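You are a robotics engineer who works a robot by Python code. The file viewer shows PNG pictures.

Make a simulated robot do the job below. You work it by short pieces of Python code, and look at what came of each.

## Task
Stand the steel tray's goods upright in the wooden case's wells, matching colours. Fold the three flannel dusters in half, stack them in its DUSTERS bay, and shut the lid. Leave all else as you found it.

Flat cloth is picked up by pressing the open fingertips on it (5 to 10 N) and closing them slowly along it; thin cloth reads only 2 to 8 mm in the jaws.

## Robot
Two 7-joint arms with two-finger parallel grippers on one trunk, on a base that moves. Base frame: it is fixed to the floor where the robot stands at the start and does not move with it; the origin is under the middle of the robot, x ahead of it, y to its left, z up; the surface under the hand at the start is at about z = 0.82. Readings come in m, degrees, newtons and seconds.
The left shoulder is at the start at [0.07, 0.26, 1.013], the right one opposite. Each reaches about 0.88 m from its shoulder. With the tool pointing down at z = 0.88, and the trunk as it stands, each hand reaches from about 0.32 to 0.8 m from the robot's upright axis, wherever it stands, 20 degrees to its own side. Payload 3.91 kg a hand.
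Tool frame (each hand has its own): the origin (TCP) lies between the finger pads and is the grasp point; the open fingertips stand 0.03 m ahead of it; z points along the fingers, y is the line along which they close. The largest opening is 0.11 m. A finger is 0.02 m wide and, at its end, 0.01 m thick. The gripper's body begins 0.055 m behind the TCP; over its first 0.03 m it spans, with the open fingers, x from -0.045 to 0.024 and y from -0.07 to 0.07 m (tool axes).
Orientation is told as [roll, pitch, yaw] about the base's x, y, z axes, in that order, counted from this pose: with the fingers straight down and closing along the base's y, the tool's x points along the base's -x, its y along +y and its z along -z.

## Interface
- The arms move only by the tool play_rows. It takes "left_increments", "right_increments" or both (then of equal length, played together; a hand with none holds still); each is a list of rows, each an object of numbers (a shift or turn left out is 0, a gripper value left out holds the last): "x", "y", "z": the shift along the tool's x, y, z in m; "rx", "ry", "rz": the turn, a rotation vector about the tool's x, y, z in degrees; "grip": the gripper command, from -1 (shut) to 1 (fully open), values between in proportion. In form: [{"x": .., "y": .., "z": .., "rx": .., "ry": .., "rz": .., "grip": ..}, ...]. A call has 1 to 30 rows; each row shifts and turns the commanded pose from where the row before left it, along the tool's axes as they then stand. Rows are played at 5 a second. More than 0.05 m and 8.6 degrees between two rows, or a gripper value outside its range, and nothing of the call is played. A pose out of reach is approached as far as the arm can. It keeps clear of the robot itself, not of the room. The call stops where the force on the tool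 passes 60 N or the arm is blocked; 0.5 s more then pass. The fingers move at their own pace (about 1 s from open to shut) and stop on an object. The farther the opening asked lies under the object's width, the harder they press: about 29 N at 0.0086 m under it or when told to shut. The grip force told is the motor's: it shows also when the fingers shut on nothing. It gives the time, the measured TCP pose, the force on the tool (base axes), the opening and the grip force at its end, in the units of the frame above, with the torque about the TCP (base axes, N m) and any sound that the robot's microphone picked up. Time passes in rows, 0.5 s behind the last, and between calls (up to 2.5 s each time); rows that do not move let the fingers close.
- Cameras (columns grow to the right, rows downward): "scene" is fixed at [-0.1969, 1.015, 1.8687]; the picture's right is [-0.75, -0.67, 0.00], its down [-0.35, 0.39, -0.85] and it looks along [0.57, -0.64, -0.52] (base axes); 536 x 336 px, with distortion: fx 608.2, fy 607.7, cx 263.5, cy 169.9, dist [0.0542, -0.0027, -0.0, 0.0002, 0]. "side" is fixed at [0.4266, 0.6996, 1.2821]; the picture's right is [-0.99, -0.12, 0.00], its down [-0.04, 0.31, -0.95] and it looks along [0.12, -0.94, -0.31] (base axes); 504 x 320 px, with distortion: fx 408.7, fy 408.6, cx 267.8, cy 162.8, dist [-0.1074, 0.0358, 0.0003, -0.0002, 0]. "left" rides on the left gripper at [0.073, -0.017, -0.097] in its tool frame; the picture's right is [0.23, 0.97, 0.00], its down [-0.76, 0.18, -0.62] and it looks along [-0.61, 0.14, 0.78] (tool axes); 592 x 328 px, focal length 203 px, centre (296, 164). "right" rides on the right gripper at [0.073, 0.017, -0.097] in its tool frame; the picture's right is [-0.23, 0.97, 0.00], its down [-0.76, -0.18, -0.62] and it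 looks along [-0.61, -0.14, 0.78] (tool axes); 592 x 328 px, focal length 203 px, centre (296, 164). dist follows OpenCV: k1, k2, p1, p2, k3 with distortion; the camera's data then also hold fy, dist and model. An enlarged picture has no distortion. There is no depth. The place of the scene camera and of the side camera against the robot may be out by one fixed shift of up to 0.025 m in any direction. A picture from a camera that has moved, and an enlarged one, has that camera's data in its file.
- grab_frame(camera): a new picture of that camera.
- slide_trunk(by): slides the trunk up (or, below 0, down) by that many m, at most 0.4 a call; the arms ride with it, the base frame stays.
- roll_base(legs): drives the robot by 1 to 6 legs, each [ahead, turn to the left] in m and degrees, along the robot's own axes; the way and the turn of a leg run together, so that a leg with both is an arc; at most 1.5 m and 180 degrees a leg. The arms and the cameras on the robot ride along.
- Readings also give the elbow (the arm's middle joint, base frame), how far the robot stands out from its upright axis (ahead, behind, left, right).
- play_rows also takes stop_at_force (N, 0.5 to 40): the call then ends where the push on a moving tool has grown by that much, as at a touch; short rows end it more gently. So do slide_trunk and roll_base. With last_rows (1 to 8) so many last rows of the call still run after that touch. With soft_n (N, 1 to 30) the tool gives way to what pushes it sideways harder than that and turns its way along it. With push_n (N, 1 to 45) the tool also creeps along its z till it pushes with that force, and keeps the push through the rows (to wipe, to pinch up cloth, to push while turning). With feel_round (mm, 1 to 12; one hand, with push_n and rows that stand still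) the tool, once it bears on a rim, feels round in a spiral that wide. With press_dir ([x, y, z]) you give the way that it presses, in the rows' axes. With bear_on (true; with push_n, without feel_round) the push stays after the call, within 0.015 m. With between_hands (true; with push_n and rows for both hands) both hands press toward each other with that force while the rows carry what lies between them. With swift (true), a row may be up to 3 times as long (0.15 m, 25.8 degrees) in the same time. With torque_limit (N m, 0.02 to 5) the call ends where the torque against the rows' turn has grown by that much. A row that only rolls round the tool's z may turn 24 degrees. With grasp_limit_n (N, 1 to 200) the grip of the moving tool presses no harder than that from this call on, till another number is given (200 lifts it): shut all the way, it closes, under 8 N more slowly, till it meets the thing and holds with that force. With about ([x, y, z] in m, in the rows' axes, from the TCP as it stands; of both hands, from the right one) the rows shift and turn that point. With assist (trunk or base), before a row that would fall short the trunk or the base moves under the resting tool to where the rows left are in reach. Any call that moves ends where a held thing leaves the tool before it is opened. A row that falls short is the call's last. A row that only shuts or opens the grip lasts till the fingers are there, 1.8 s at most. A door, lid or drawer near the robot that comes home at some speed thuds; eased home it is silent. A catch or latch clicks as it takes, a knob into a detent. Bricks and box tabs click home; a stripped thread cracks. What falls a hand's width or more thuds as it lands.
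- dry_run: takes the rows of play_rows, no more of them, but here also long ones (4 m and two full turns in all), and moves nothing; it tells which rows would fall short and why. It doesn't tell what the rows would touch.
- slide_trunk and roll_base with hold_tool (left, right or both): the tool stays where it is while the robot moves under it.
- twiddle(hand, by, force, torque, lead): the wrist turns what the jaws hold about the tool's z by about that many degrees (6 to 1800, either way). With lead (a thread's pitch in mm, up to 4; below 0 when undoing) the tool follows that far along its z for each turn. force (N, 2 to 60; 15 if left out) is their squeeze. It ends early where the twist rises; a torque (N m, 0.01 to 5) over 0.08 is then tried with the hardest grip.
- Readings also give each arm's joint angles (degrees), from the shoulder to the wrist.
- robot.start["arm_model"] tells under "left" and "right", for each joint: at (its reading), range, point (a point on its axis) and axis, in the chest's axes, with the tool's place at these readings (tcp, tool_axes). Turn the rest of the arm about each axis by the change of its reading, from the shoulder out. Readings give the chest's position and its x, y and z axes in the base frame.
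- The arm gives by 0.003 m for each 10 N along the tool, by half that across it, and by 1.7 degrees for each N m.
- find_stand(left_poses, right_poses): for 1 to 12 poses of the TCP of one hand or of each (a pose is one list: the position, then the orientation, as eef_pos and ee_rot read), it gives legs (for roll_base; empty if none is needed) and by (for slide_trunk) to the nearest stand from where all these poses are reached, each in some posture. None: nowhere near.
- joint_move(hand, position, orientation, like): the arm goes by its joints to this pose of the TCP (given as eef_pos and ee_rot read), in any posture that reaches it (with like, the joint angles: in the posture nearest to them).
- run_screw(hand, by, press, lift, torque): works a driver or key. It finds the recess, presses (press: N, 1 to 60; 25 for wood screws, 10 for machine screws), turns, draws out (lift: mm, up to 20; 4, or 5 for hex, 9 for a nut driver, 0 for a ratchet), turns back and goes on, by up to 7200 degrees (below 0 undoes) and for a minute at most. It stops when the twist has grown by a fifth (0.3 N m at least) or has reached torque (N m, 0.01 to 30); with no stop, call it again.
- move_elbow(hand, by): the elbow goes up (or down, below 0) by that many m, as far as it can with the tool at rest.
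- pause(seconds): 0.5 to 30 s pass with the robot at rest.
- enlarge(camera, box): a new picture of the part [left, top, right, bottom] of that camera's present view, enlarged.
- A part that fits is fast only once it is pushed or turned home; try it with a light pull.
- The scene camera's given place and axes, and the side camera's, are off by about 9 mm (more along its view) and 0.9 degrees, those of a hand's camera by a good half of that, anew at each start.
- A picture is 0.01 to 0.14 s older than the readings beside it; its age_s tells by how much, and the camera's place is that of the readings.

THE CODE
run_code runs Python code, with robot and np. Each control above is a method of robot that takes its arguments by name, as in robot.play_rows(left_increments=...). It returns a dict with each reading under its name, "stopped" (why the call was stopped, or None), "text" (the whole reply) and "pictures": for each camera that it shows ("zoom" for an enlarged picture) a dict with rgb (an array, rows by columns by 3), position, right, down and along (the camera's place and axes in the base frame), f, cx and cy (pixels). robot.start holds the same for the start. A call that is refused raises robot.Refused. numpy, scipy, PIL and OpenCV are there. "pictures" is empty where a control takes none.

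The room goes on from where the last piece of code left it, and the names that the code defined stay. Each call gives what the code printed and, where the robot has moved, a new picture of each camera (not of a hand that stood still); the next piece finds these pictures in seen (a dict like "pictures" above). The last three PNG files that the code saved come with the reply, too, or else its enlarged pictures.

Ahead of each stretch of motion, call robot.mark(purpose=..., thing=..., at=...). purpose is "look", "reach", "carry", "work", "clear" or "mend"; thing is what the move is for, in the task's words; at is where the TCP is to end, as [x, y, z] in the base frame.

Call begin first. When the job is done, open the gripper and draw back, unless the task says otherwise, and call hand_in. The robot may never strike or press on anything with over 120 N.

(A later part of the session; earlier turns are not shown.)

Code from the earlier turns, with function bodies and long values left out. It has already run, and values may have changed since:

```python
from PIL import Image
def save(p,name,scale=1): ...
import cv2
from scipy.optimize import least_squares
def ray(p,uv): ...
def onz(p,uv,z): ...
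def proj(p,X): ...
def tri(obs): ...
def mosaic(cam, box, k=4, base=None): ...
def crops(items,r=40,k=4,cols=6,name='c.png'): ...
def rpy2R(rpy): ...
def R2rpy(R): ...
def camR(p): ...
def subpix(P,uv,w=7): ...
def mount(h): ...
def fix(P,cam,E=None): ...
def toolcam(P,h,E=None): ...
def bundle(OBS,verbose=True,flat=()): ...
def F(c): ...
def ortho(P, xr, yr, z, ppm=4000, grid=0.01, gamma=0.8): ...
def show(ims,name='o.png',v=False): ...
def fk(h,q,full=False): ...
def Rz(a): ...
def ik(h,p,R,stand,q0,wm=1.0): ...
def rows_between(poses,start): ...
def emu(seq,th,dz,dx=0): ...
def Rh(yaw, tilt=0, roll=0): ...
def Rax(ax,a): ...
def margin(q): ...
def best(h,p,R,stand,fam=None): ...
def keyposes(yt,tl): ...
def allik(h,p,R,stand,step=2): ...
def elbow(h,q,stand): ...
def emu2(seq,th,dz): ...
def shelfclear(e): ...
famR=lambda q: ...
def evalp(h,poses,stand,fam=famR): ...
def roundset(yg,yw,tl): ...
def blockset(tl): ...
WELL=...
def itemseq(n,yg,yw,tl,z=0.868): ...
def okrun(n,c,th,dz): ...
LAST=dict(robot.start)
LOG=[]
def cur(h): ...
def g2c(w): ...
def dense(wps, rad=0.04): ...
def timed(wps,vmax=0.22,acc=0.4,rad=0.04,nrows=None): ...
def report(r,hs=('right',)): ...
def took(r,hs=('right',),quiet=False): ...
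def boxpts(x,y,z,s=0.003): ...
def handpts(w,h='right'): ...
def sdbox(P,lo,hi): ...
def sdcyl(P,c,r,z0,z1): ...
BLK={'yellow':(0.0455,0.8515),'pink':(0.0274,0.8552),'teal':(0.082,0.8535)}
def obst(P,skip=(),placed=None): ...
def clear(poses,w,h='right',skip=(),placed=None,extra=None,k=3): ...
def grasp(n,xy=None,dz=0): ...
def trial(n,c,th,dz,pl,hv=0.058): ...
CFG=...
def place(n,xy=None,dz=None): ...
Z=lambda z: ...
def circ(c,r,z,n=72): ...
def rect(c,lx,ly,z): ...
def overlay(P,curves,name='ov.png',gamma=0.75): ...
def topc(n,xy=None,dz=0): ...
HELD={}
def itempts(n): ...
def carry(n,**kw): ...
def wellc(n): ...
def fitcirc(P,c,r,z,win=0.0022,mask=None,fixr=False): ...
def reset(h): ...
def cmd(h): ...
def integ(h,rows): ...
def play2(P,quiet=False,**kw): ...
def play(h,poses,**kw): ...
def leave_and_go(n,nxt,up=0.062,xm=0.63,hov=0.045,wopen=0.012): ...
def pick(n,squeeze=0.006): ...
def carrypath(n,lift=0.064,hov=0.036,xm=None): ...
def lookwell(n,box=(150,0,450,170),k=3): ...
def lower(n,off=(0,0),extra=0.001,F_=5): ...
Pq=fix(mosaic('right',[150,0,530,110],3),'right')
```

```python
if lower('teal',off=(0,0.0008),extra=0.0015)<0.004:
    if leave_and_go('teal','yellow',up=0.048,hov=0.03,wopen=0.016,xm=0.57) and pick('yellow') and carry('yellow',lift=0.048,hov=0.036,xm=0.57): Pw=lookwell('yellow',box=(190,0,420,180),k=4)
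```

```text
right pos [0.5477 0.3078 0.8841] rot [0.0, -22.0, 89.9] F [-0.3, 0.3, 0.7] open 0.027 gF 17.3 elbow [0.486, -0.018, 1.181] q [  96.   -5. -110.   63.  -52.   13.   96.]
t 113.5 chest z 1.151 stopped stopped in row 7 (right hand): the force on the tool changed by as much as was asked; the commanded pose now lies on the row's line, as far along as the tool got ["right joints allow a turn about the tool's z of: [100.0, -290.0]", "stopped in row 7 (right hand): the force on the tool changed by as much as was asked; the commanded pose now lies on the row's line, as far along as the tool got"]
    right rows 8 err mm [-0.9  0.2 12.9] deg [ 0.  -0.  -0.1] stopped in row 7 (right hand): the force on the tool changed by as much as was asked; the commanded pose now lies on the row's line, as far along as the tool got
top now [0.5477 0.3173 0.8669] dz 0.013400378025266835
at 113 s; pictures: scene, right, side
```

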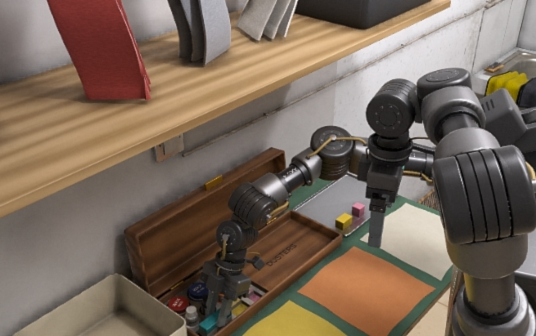

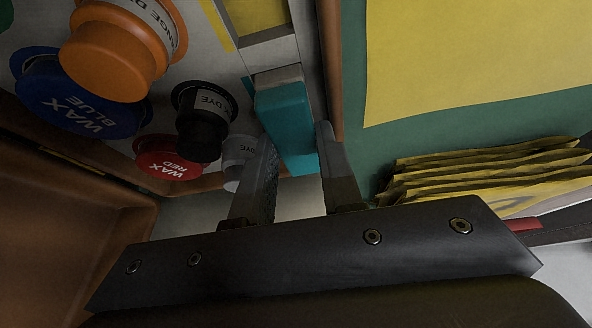

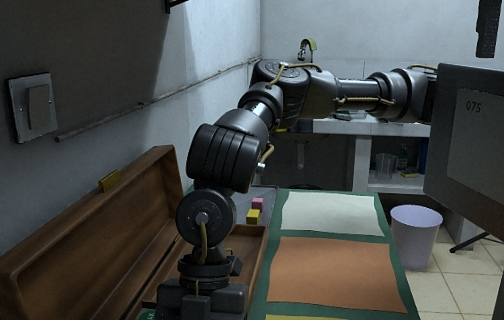

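```python
print(LAST['right_wrist_torque'],[ (l['right_wrist_torque'],l['right_contact_force']) for l in LOG[-3:]])
Pw=fix(mosaic('right',[230,40,340,190],6),'right')
pc,Rc=cur('right');X=pc+Rc@HELD['teal']
a=overlay(Pw,[],'ov.png',0.5);b=overlay(Pw,[wellc('teal'),topc('teal',X[:2],X[2]-0.8535)-Z(0.029),topc('teal',X[:2],X[2]-0.8535)],'ov.png',0.5);show([a,b],'ov.png')
Pl=mosaic('scene',[180,290,260,336],6);save(Pl,'o1.png',2)
Pl=mosaic('left',[200,130,290,200],6);save(Pl,'o2.png',2)
```

```text
[0.04, -0.03, -0.02] [([-0.04, -0.04, 0.0], [-0.3, 0.2, 0.5]), ([-0.04, -0.05, -0.02], [-0.3, 0.2, 0.0]), ([0.04, -0.03, -0.02], [-0.3, 0.3, 0.7])]
at 113 s; pictures: ov.png, o1.png, o2.png
```

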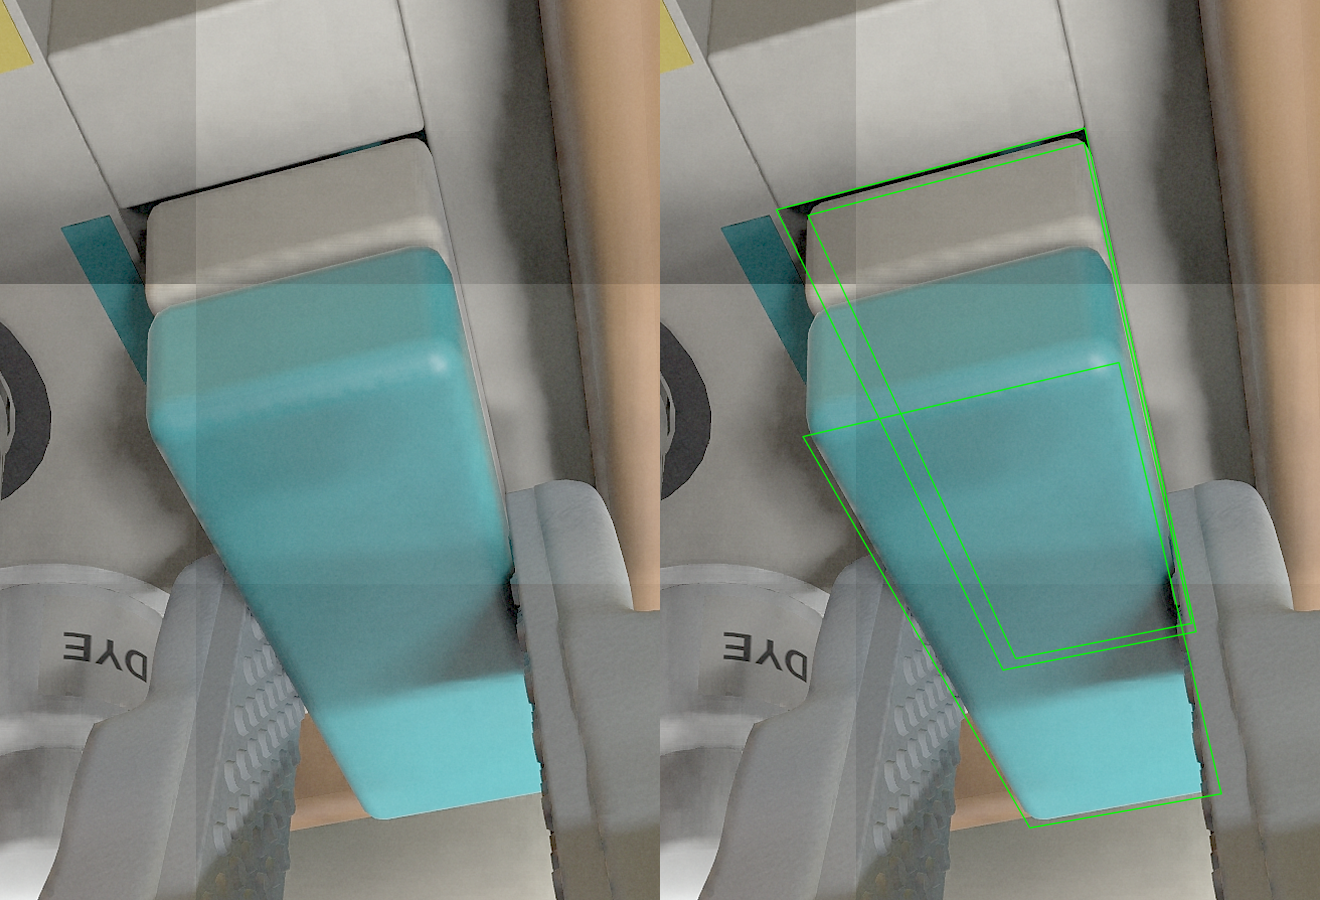

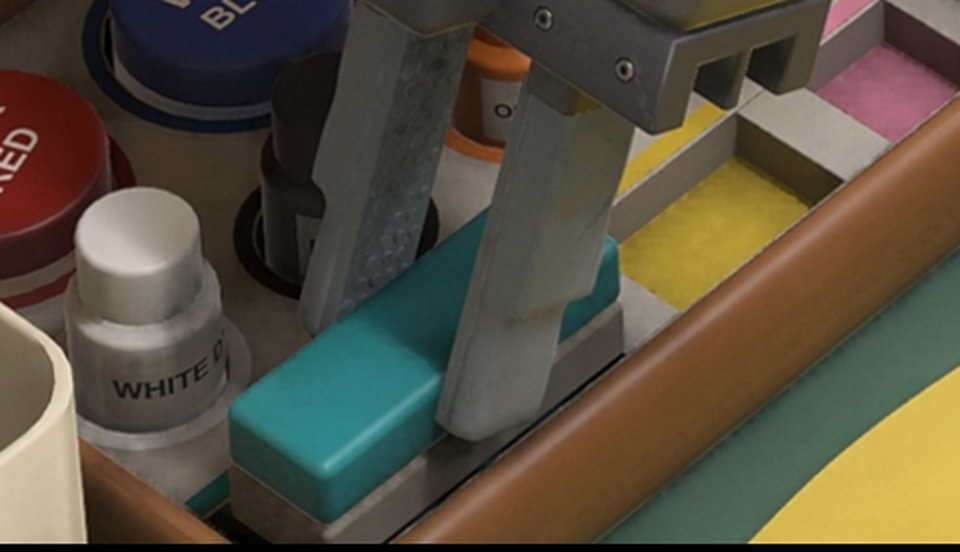

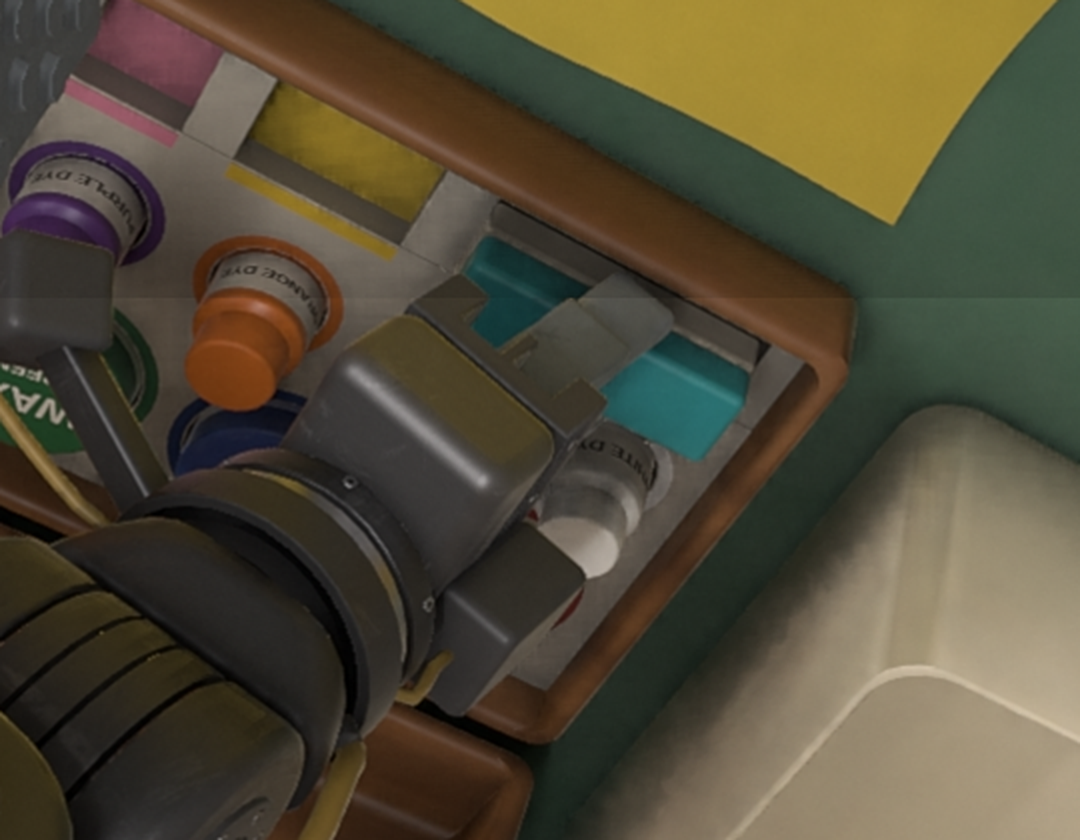

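```python
p,R=cmd('right');_,Rw=place('teal')
tgt=np.array([p[0]+0.0013,p[1]-0.0001,p[2]-0.0114])
robot.mark(purpose='mend',thing='teal brush',at=tgt.tolist())
r=play('right',[(tgt+Z(z),Rw,None) for z in (0.0124,0.0124,0.008,0.004,0.001,-0.0015)],stop_at_force=5)
pc,Rc=cur('right');X=pc+Rc@HELD['teal'];print(X,X[2]-0.8535,r['right_wrist_torque'])
```

```text
right pos [0.5494 0.3082 0.8828] rot [-0.1, -22.0, 89.9] F [-0.4, -0.1, 0.1] open 0.027 gF 17.7 elbow [0.485, -0.017, 1.18] q [  96.   -5. -110.   62.  -52.   14.   96.]
t 115.0 chest z 1.151 stopped stopped in row 5 (right hand): the force on the tool changed by as much as was asked; the commanded pose now lies on the row's line, as far along as the tool got ["right joints allow a turn about the tool's z of: [100.0, -290.0]", "stopped in row 5 (right hand): the force on the tool changed by as much as was asked; the commanded pose now lies on the row's line, as far along as the tool got"]
    right rows 6 err mm [ 0.4  0.5 11.6] deg [-0.   -0.09 -0.14] stopped in row 5 (right hand): the force on the tool changed by as much as was asked; the commanded pose now lies on the row's line, as far along as the tool got
[0.5495 0.3177 0.8656] 0.012100405570968253 [0.0, -0.04, -0.03]
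at 115 s; pictures: scene, side
```

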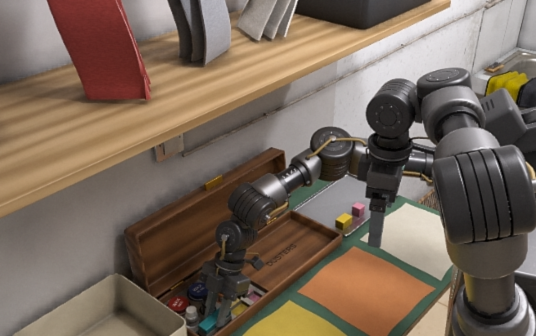

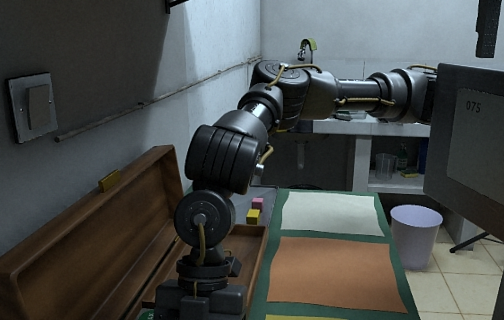

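```python
Pw2=fix(mosaic('right',[230,40,340,190],6),'right')
a=overlay(Pw,[],'ov.png',0.5);b=overlay(Pw2,[wellc('teal')],'ov.png',0.5);show([a,b],'ov.png')
Pc=fix(mosaic('scene',[190,305,240,336],6),'scene');Pl=fix(mosaic('left',[235,140,275,175],6),'left')
def up(P,k):
    Q=dict(P);Q['rgb']=cv2.resize(P['rgb'],None,fx=k,fy=k,interpolation=cv2.INTER_CUBIC);Q['f']=P['f']*k;Q['cx']=(P['cx']+.5)*k-.5;Q['cy']=(P['cy']+.5)*k-.5;return Q
overlay(up(Pc,4),[],'o1.png',0.5);overlay(up(Pl,4),[],'o2.png',0.5);None
```

```text
at 115 s; pictures: ov.png, o1.png, o2.png
```

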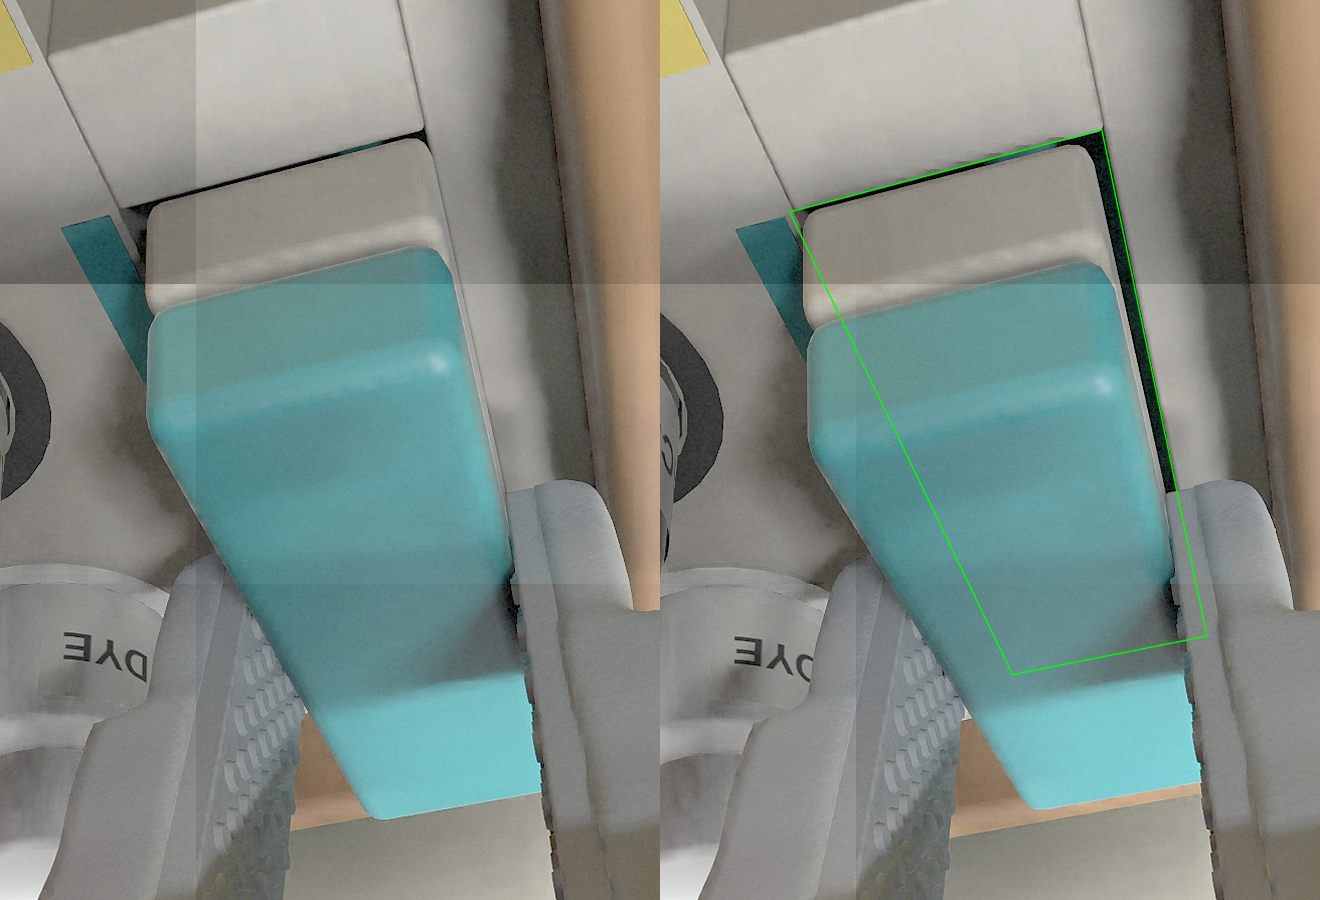

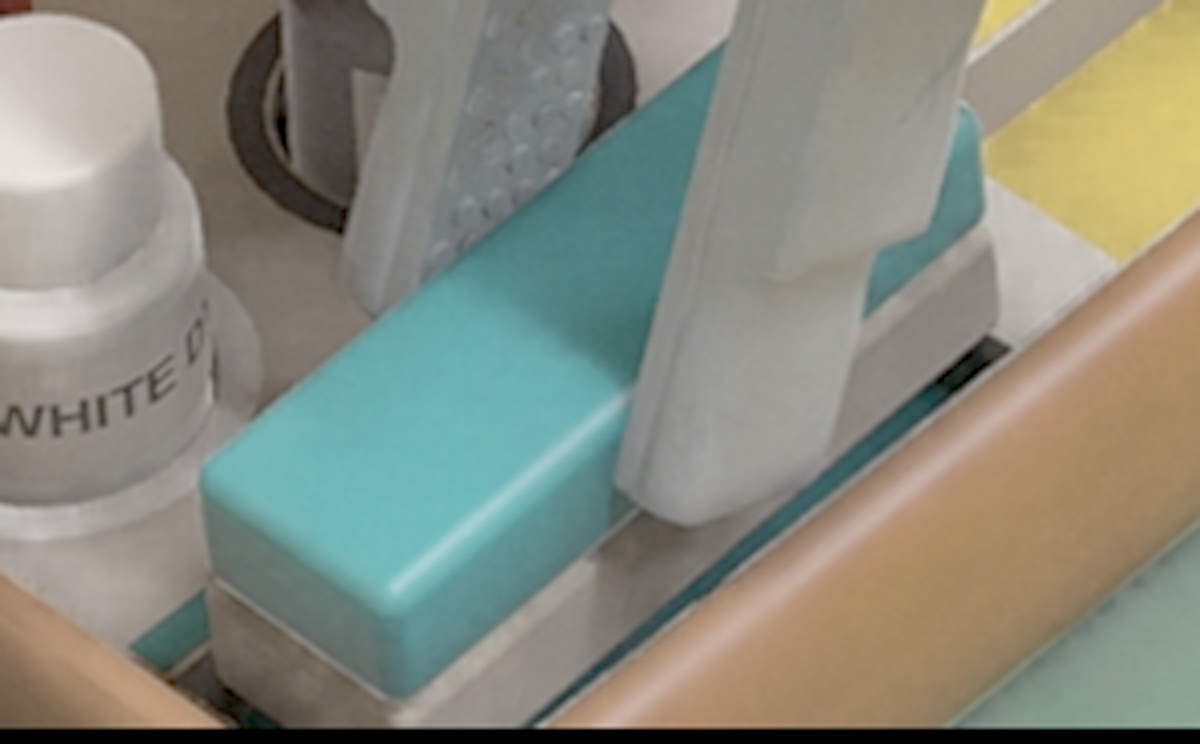

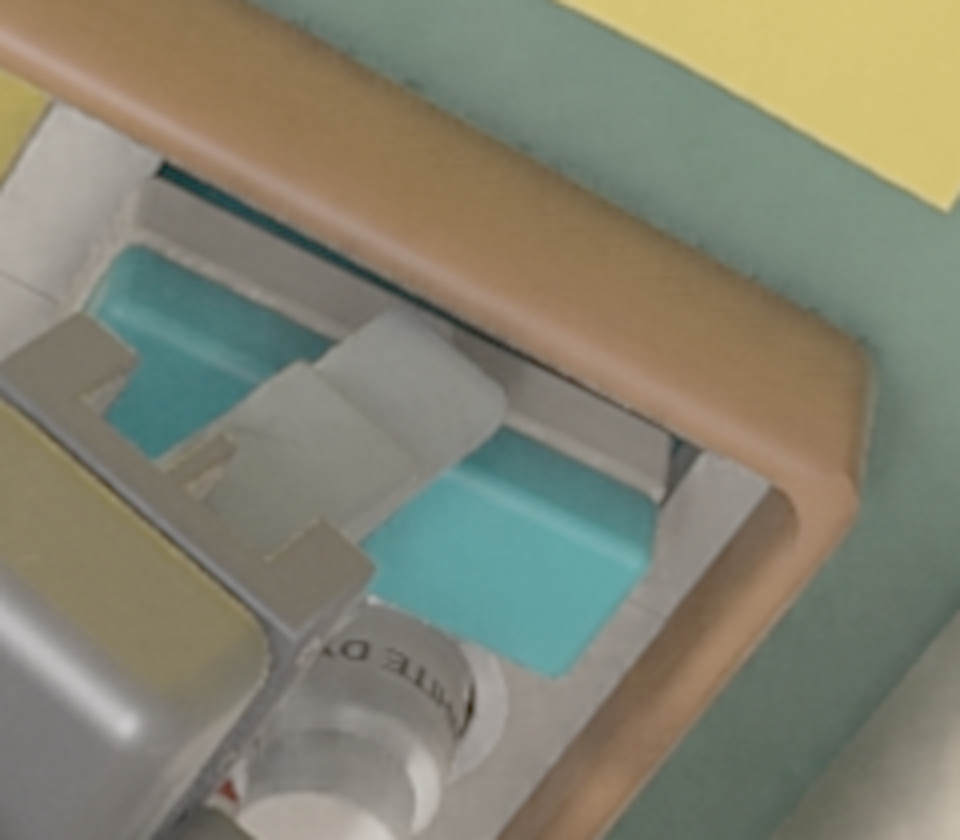

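```python
l1=LOG[-2];p1=np.array(l1['right_eef_pos']);R1=rpy2R(l1['right_ee_rot']);X1=p1+R1@HELD['teal']
T1=toolcam(Pw,'right')
def hitplane(P,uv,axis,val):
    o,d=ray(P,uv);return o+d*(val-o[axis])/d[axis]
fe=[(hitplane(Pw,(438,362),2,X1[2]-0.0005),(441,385)),(hitplane(Pw,(380,819),2,X1[2]-0.0005),(380,808)),(hitplane(Pw,(425,247),1,X1[1]-0.0415),(430,262)),(hitplane(Pw,(415,139),1,X1[1]-0.041),(415,145))]
def rs(x):
    out=[]
    for X_,uv in fe:
        t=R1.T@(X_-p1);c=np.array([0,0,0.024]);t=Rax('y',x[0])@(t-c)+c+[x[1]/1000,0,x[2]/1000]
        out+=list(proj(T1,t)-uv)
    return np.r_[out,x[1]*3,x[2]*3]
s=least_squares(rs,[0,0,0]);print(s.x,s.fun.round(1))
al=s.x[0];c=np.array([0,0,0.024]);sl=np.array([s.x[1],0,s.x[2]])/1000
HELD['teal']=Rax('y',al)@(HELD['teal']-c)+c+sl
Rn=Rh(90,22)@Rax('y',-al);print('new rpy',R2rpy(Rn))
top=np.array([X1[0]+0.0013,X1[1]+0.0011,0.8555]);tgt=top-Rn@HELD['teal'];print(tgt,cur('right')[0])
```

```text
[ 3.0858 -0.2166 -0.159 ] [ 4.5 -0.   0.4  0.4  0.4 -0.2  2.9 -1.8 -0.6 -0.5]
new rpy [  0.     -25.0858  90.    ]
[0.549  0.3076 0.8719] [0.5494 0.3082 0.8828]
at 115 s; pictures: none, as the robot has not moved
```

```python
robot.mark(purpose='mend',thing='teal brush',at=tgt.tolist())
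r=play('right',[(tgt+Z(z),Rn,None) for z in (0.0125,0.0125,0.009,0.005,0.001,-0.0015)],stop_at_force=5)
pc,Rc=cur('right');X=pc+Rc@HELD['teal'];print(X,X[2]-0.8535,r['right_wrist_torque'])
Pw2=fix(mosaic('right',[230,40,340,190],5),'right');overlay(Pw2,[wellc('teal')],'ov.png',0.5);None
```

```text
right pos [0.5492 0.3075 0.8827] rot [0.1, -25.3, 90.2] F [-0.3, 0.1, -0.2] open 0.027 gF 17.4 elbow [0.495, -0.033, 1.174] q [  95.   -2. -108.   66.  -50.   11.   96.]
t 116.4 chest z 1.151 stopped stopped in row 4 (right hand): the force on the tool changed by as much as was asked; the commanded pose now lies on the row's line, as far along as the tool got ["right joints allow a turn about the tool's z of: [110.0, -290.0]", "stopped in row 4 (right hand): the force on the tool changed by as much as was asked; the commanded pose now lies on the row's line, as far along as the tool got"]
    right rows 6 err mm [ 0.2 -0.1 12.3] deg [0.21 0.09 0.24] stopped in row 4 (right hand): the force on the tool changed by as much as was asked; the commanded pose now lies on the row's line, as far along as the tool got
[0.5491 0.3184 0.8663] 0.012793063065133392 [-0.01, -0.04, -0.02]
at 116 s; pictures: scene, right, side, ov.png
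```

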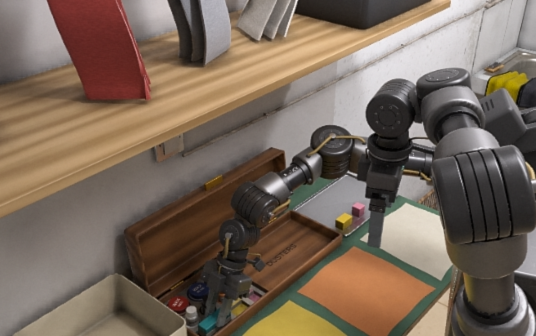

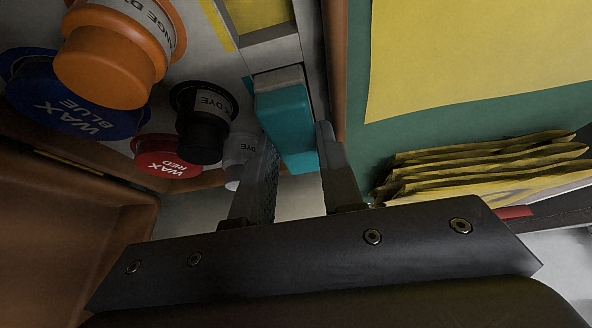

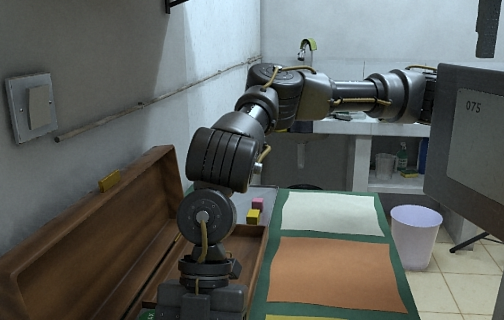

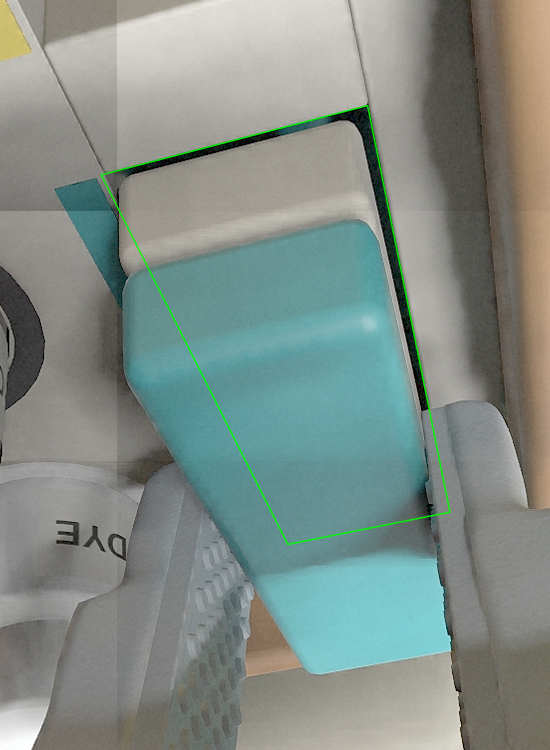

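```python
Pc=fix(mosaic('scene',[190,290,245,336],6),'scene');Pl=fix(mosaic('left',[228,135,275,178],6),'left');Pr=fix(mosaic('right',[220,40,350,200],6),'right')
pc,Rc=cur('right')
def fingers(pc,Rc,w):
    out=[]
    for s in (1,-1):
        for y in (w/2,w/2+0.0095): out.append(pc+np.array([[.01,s*y,0.004],[.01,s*y,0.03],[-.01,s*y,0.03],[-.01,s*y,0.004]])@Rc.T)
    return out
t=topc('teal',X[:2],X[2]-0.8535)
cv=[wellc('teal'),t,t-Z(0.029)]+[np.array([[x,0.25,0.857],[x,0.368,0.857]]) for x in (0.515,0.523)]
a=overlay(up(Pc,3),[],'o1.png',0.5);b=overlay(up(Pc,3),cv+fingers(pc,Rc,0.027),'o1.png',0.5);show([a,b],'o1.png')
a=overlay(up(Pl,3),[],'o2.png',0.5);b=overlay(up(Pl,3),cv,'o2.png',0.5);show([a,b],'o2.png')
a=overlay(Pr,[],'ov.png',0.5);b=overlay(Pr,cv,'ov.png',0.5);show([a,b],'ov.png')
print(LOG[-1]['text'])
```

```text
clock: 116.4
left_eef_pos: [0.1956, 0.2483, 1.2926]
left_ee_rot: [-0.2, 0.1, 22.4]
left_contact_force: [0.3, -0.1, -0.2]
left_wrist_torque: [0.02, 0.05, 0.0]
left_opening: 0.11
left_grip_force: 0.0
left_joint angles: [169.4, 25.0, -104.6, 117.6, -70.1, 72.6, -172.8]
left_elbow: [-0.015, 0.418, 1.499]
right_eef_pos: [0.5492, 0.3075, 0.8827]
right_ee_rot: [0.1, -25.3, 90.2]
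right_contact_force: [-0.3, 0.1, -0.2]
right_wrist_torque: [-0.01, -0.04, -0.02]
right_opening: 0.027
right_grip_force: 17.4
right_joint angles: [95.0, -2.1, -108.1, 65.7, -49.5, 10.7, 95.6]
right_elbow: [0.495, -0.033, 1.174]
right joints allow a turn about the tool's z of: [110.0, -290.0]
trunk travel left (down, up): [-0.661, 0.279]
robot x, y, heading: [-0.0009, 0.0001, 22.0]
stands out: [0.68, 0.28, 0.46, 0.32]
chest position: [0.0003, 0.0003, 1.151]
chest axes: [[0.9265, 0.3763, -0.0003], [-0.3763, 0.9265, -0.0002], [0.0002, 0.0003, 1.0]]
stopped in row 4 (right hand): the force on the tool changed by as much as was asked; the commanded pose now lies on the row's line, as far along as the tool got
at 116 s; pictures: o1.png, o2.png, ov.png
```

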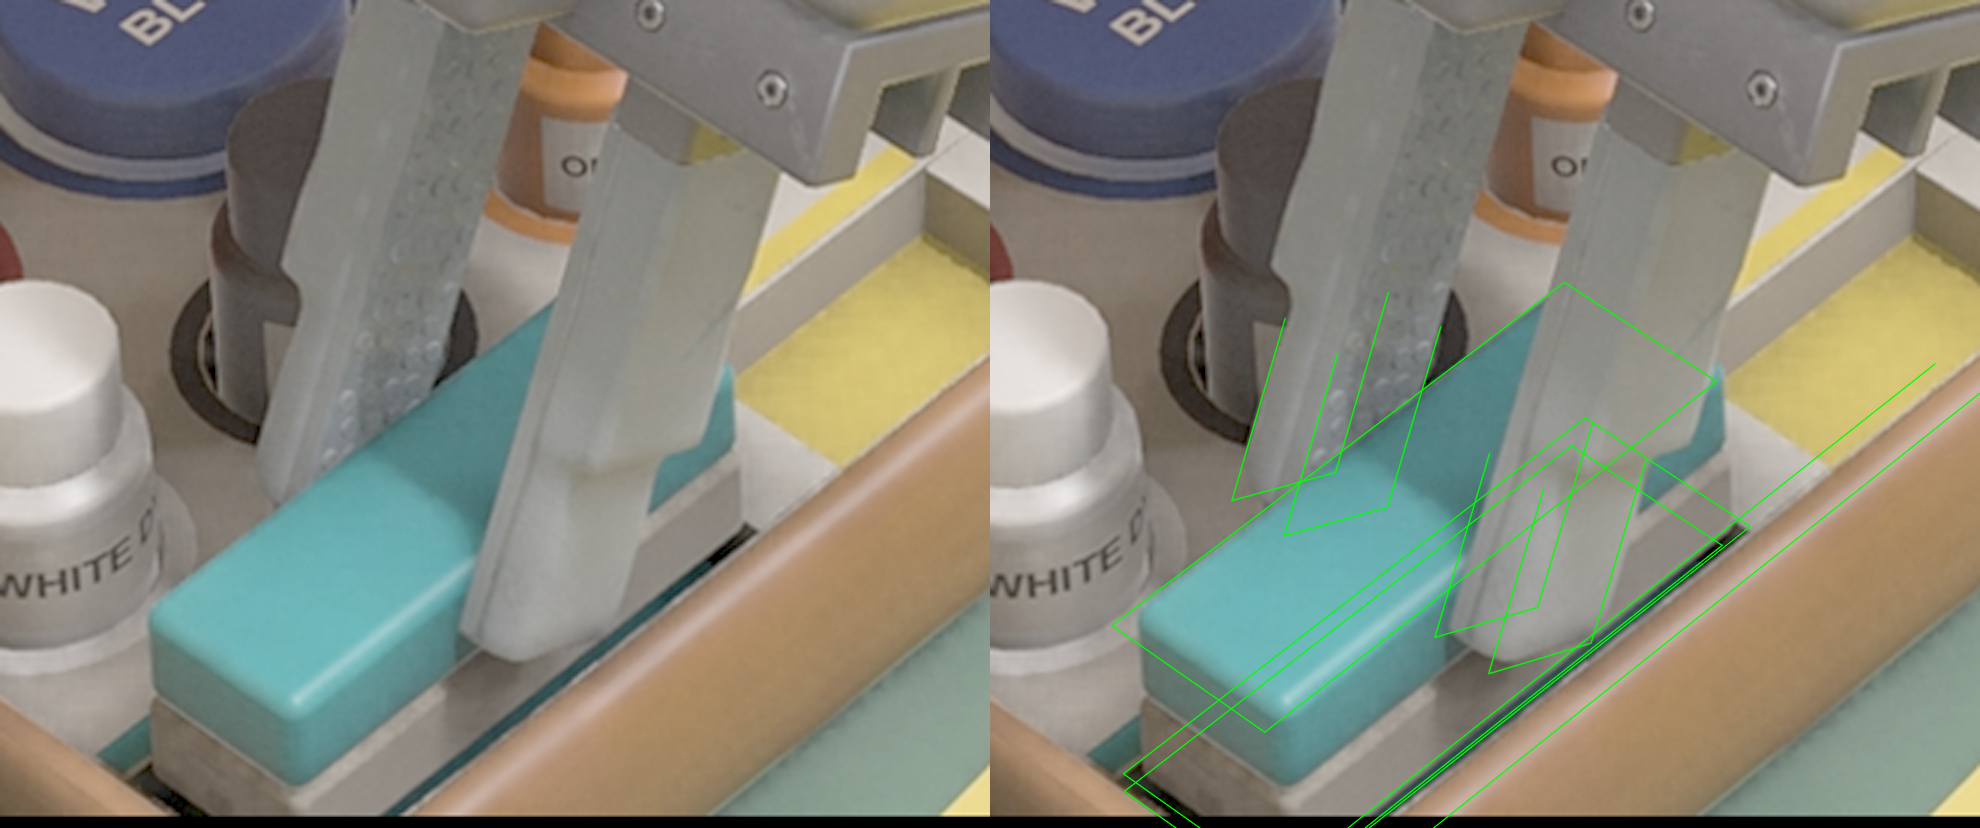

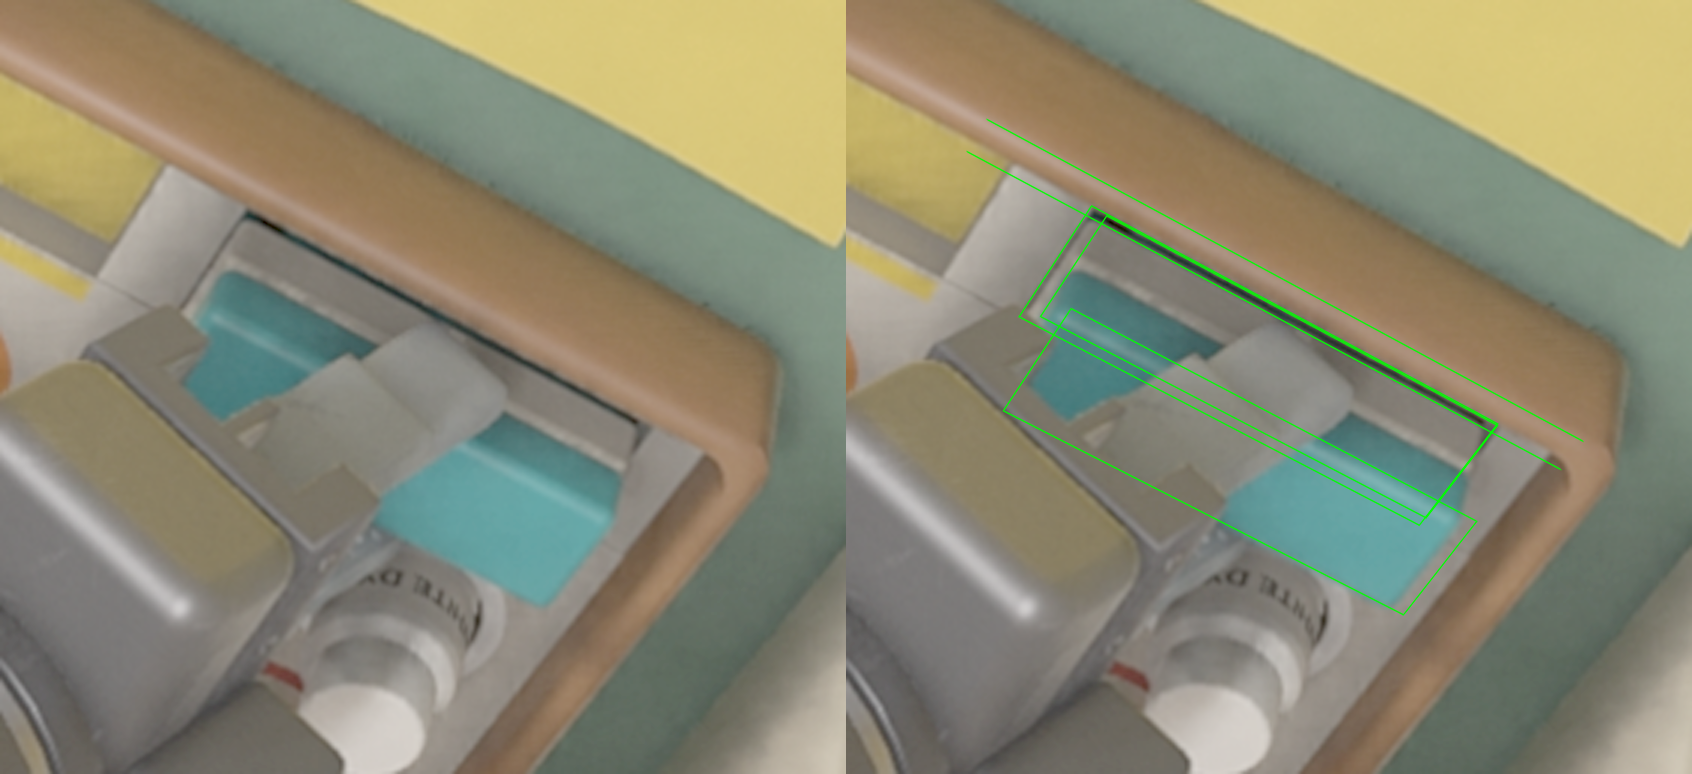

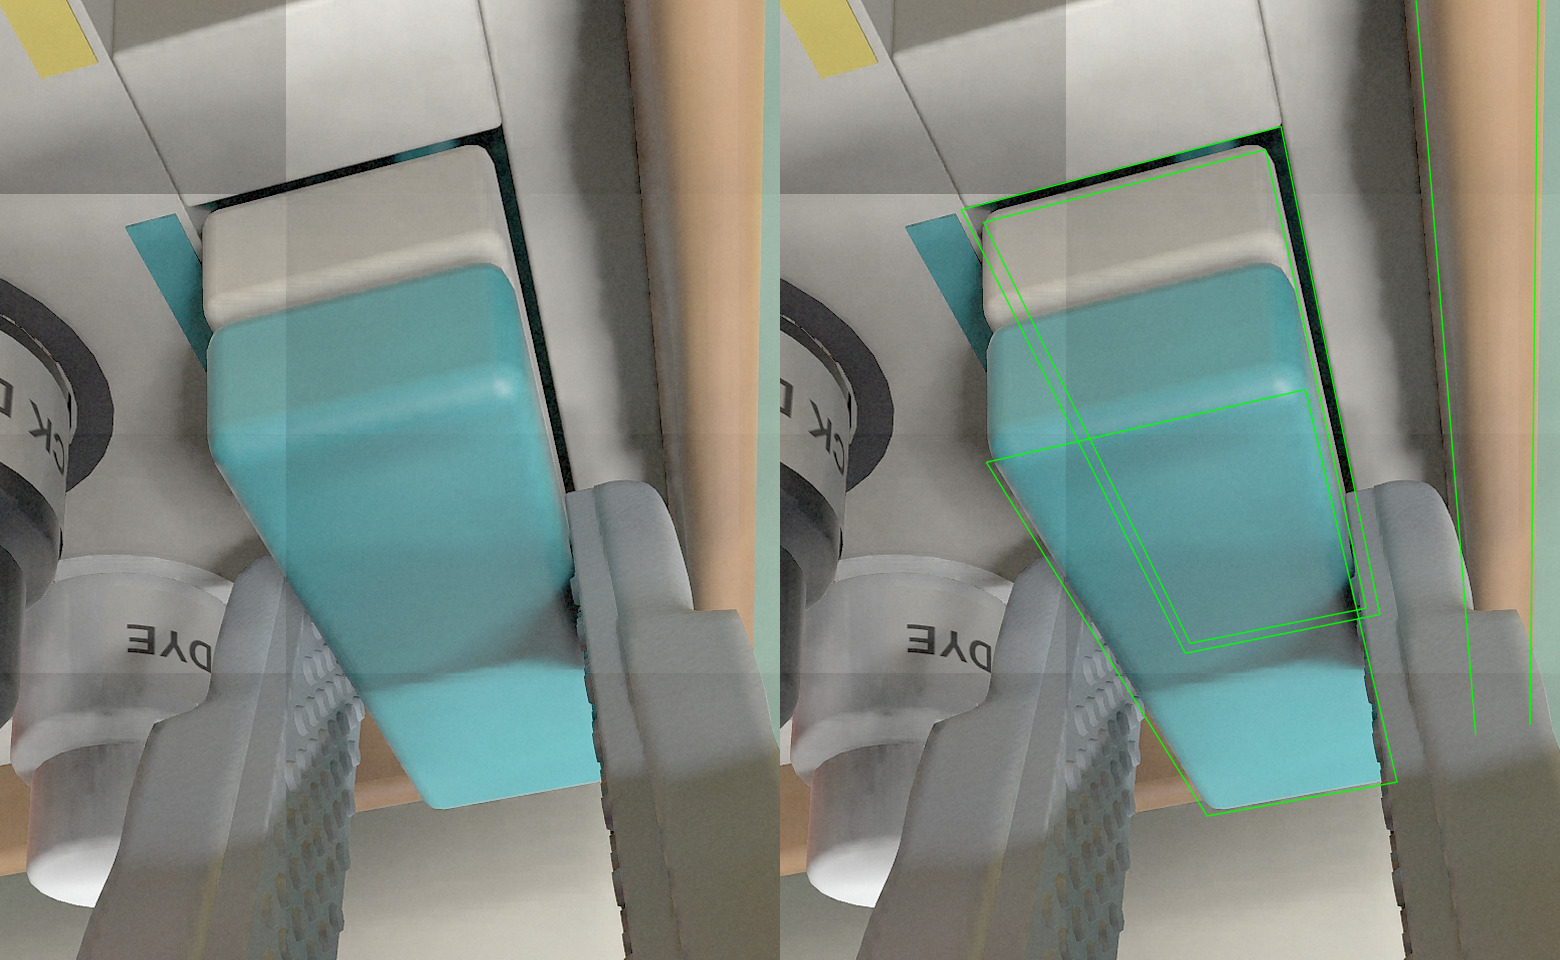

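```python
pc,Rc=cur('right');dn=(Rc.T@[0,0,-1]).tolist()
robot.mark(purpose='mend',thing='teal brush',at=tgt.tolist())
r=took(robot.play_rows(right_increments=[{}]*6,push_n=4,press_dir=dn,bear_on=True));reset('right')
print(r['right_wrist_torque'])
```

```text
right pos [0.5491 0.3073 0.8755] rot [0.0, -25.4, 90.2] F [-0.7, 1.9, 0.8] open 0.027 gF 17.1 elbow [0.495, -0.033, 1.169] q [  94.   -2. -108.   66.  -49.   10.   95.]
t 117.8 chest z 1.151 stopped None ["right joints allow a turn about the tool's z of: [110.0, -290.0]"]
[0.03, -0.04, -0.05]
at 118 s; pictures: scene, right, side
```

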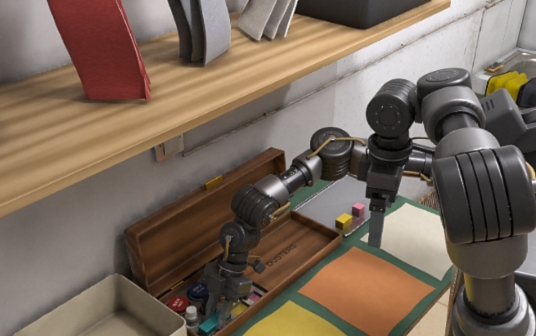

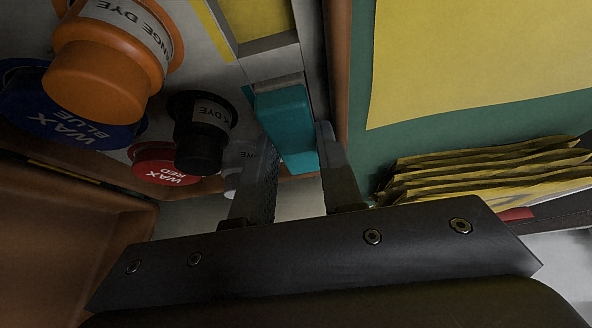

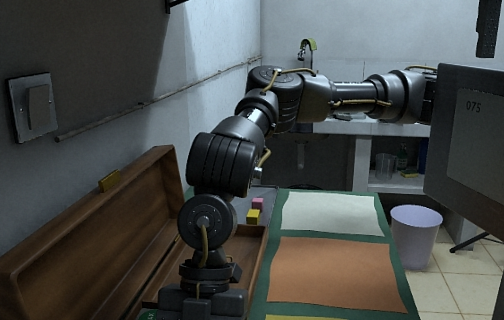

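```python
pc,Rc=cur('right');d=Rc.T@[0,0.0005,0]
r=took(robot.play_rows(right_increments=[dict(x=d[0],y=d[1],z=d[2])]+[{}]*4,push_n=4,press_dir=dn));reset('right')
pc,Rc=cur('right');X=pc+Rc@HELD['teal'];print(X,X[2]-0.8535,r['right_wrist_torque'])
Pr=fix(mosaic('right',[220,40,350,200],4),'right');t=topc('teal',X[:2],X[2]-0.8535);overlay(Pr,[wellc('teal'),t],'ov.png',0.5);None
```

```text
right pos [0.5491 0.3073 0.8712] rot [-0.1, -25.3, 90.3] F [1.0, 1.8, 2.9] open 0.027 gF 16.8 elbow [0.495, -0.032, 1.166] q [  94.   -2. -108.   65.  -49.   10.   95.]
t 119.0 chest z 1.1511 stopped None ["right joints allow a turn about the tool's z of: [110.0, -290.0]"]
[0.5491 0.3182 0.8548] 0.0012930630651333264 [-0.06, -0.06, 0.02]
at 119 s; pictures: scene, right, side, ov.png
```

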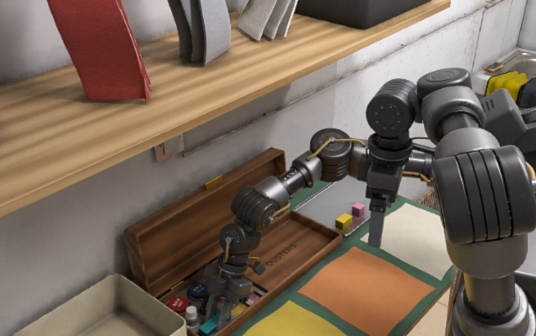

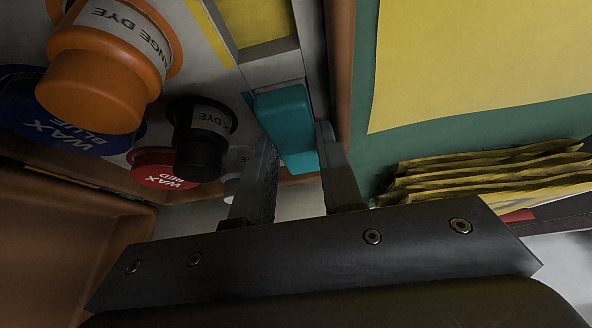

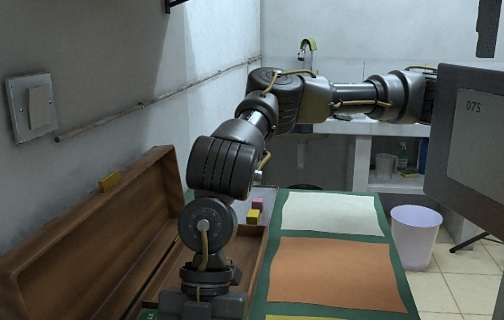

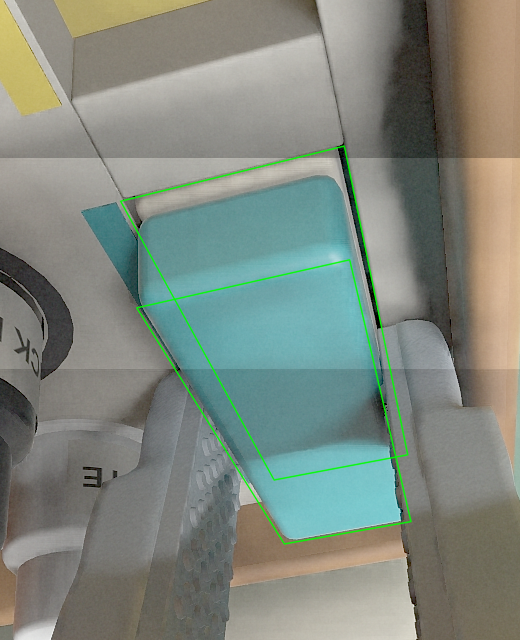

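```python
if leave_and_go('teal','yellow',up=0.048,hov=0.03,wopen=0.016,xm=0.57):
    Pw=fix(mosaic('right',[220,0,370,150],5),'right')
    cv=[]
    for n in ('yellow','pink'): t=topc(n);b=t.copy();b[:,2]=0.8245;cv+=[t,b]
    a=overlay(Pw,[],'ov.png',0.6);b=overlay(Pw,cv,'ov.png',0.6);show([a,b],'ov.png')
```

```text
every row is in reach [('purple', np.float64(11.1)), ('orange', np.float64(11.2)), ('black', np.float64(14.7))]
right pos [ 0.5609 -0.2281  0.9005] rot [0.1, -14.9, 90.1] F [-0.4, 0.1, 0.4] open 0.0432 gF 0.1 elbow [0.425, -0.487, 1.189] q [ 110.   72. -115.  116.  -69.    9.   67.]
t 123.7 chest z 1.1511 stopped None ["right joints allow a turn about the tool's z of: [100.0, -240.0]"]
    right rows 18 err mm [ 0.4 -0.6  0.7] deg [-0.1   0.1   0.13] None
at 124 s; pictures: scene, right, side, ov.png
```

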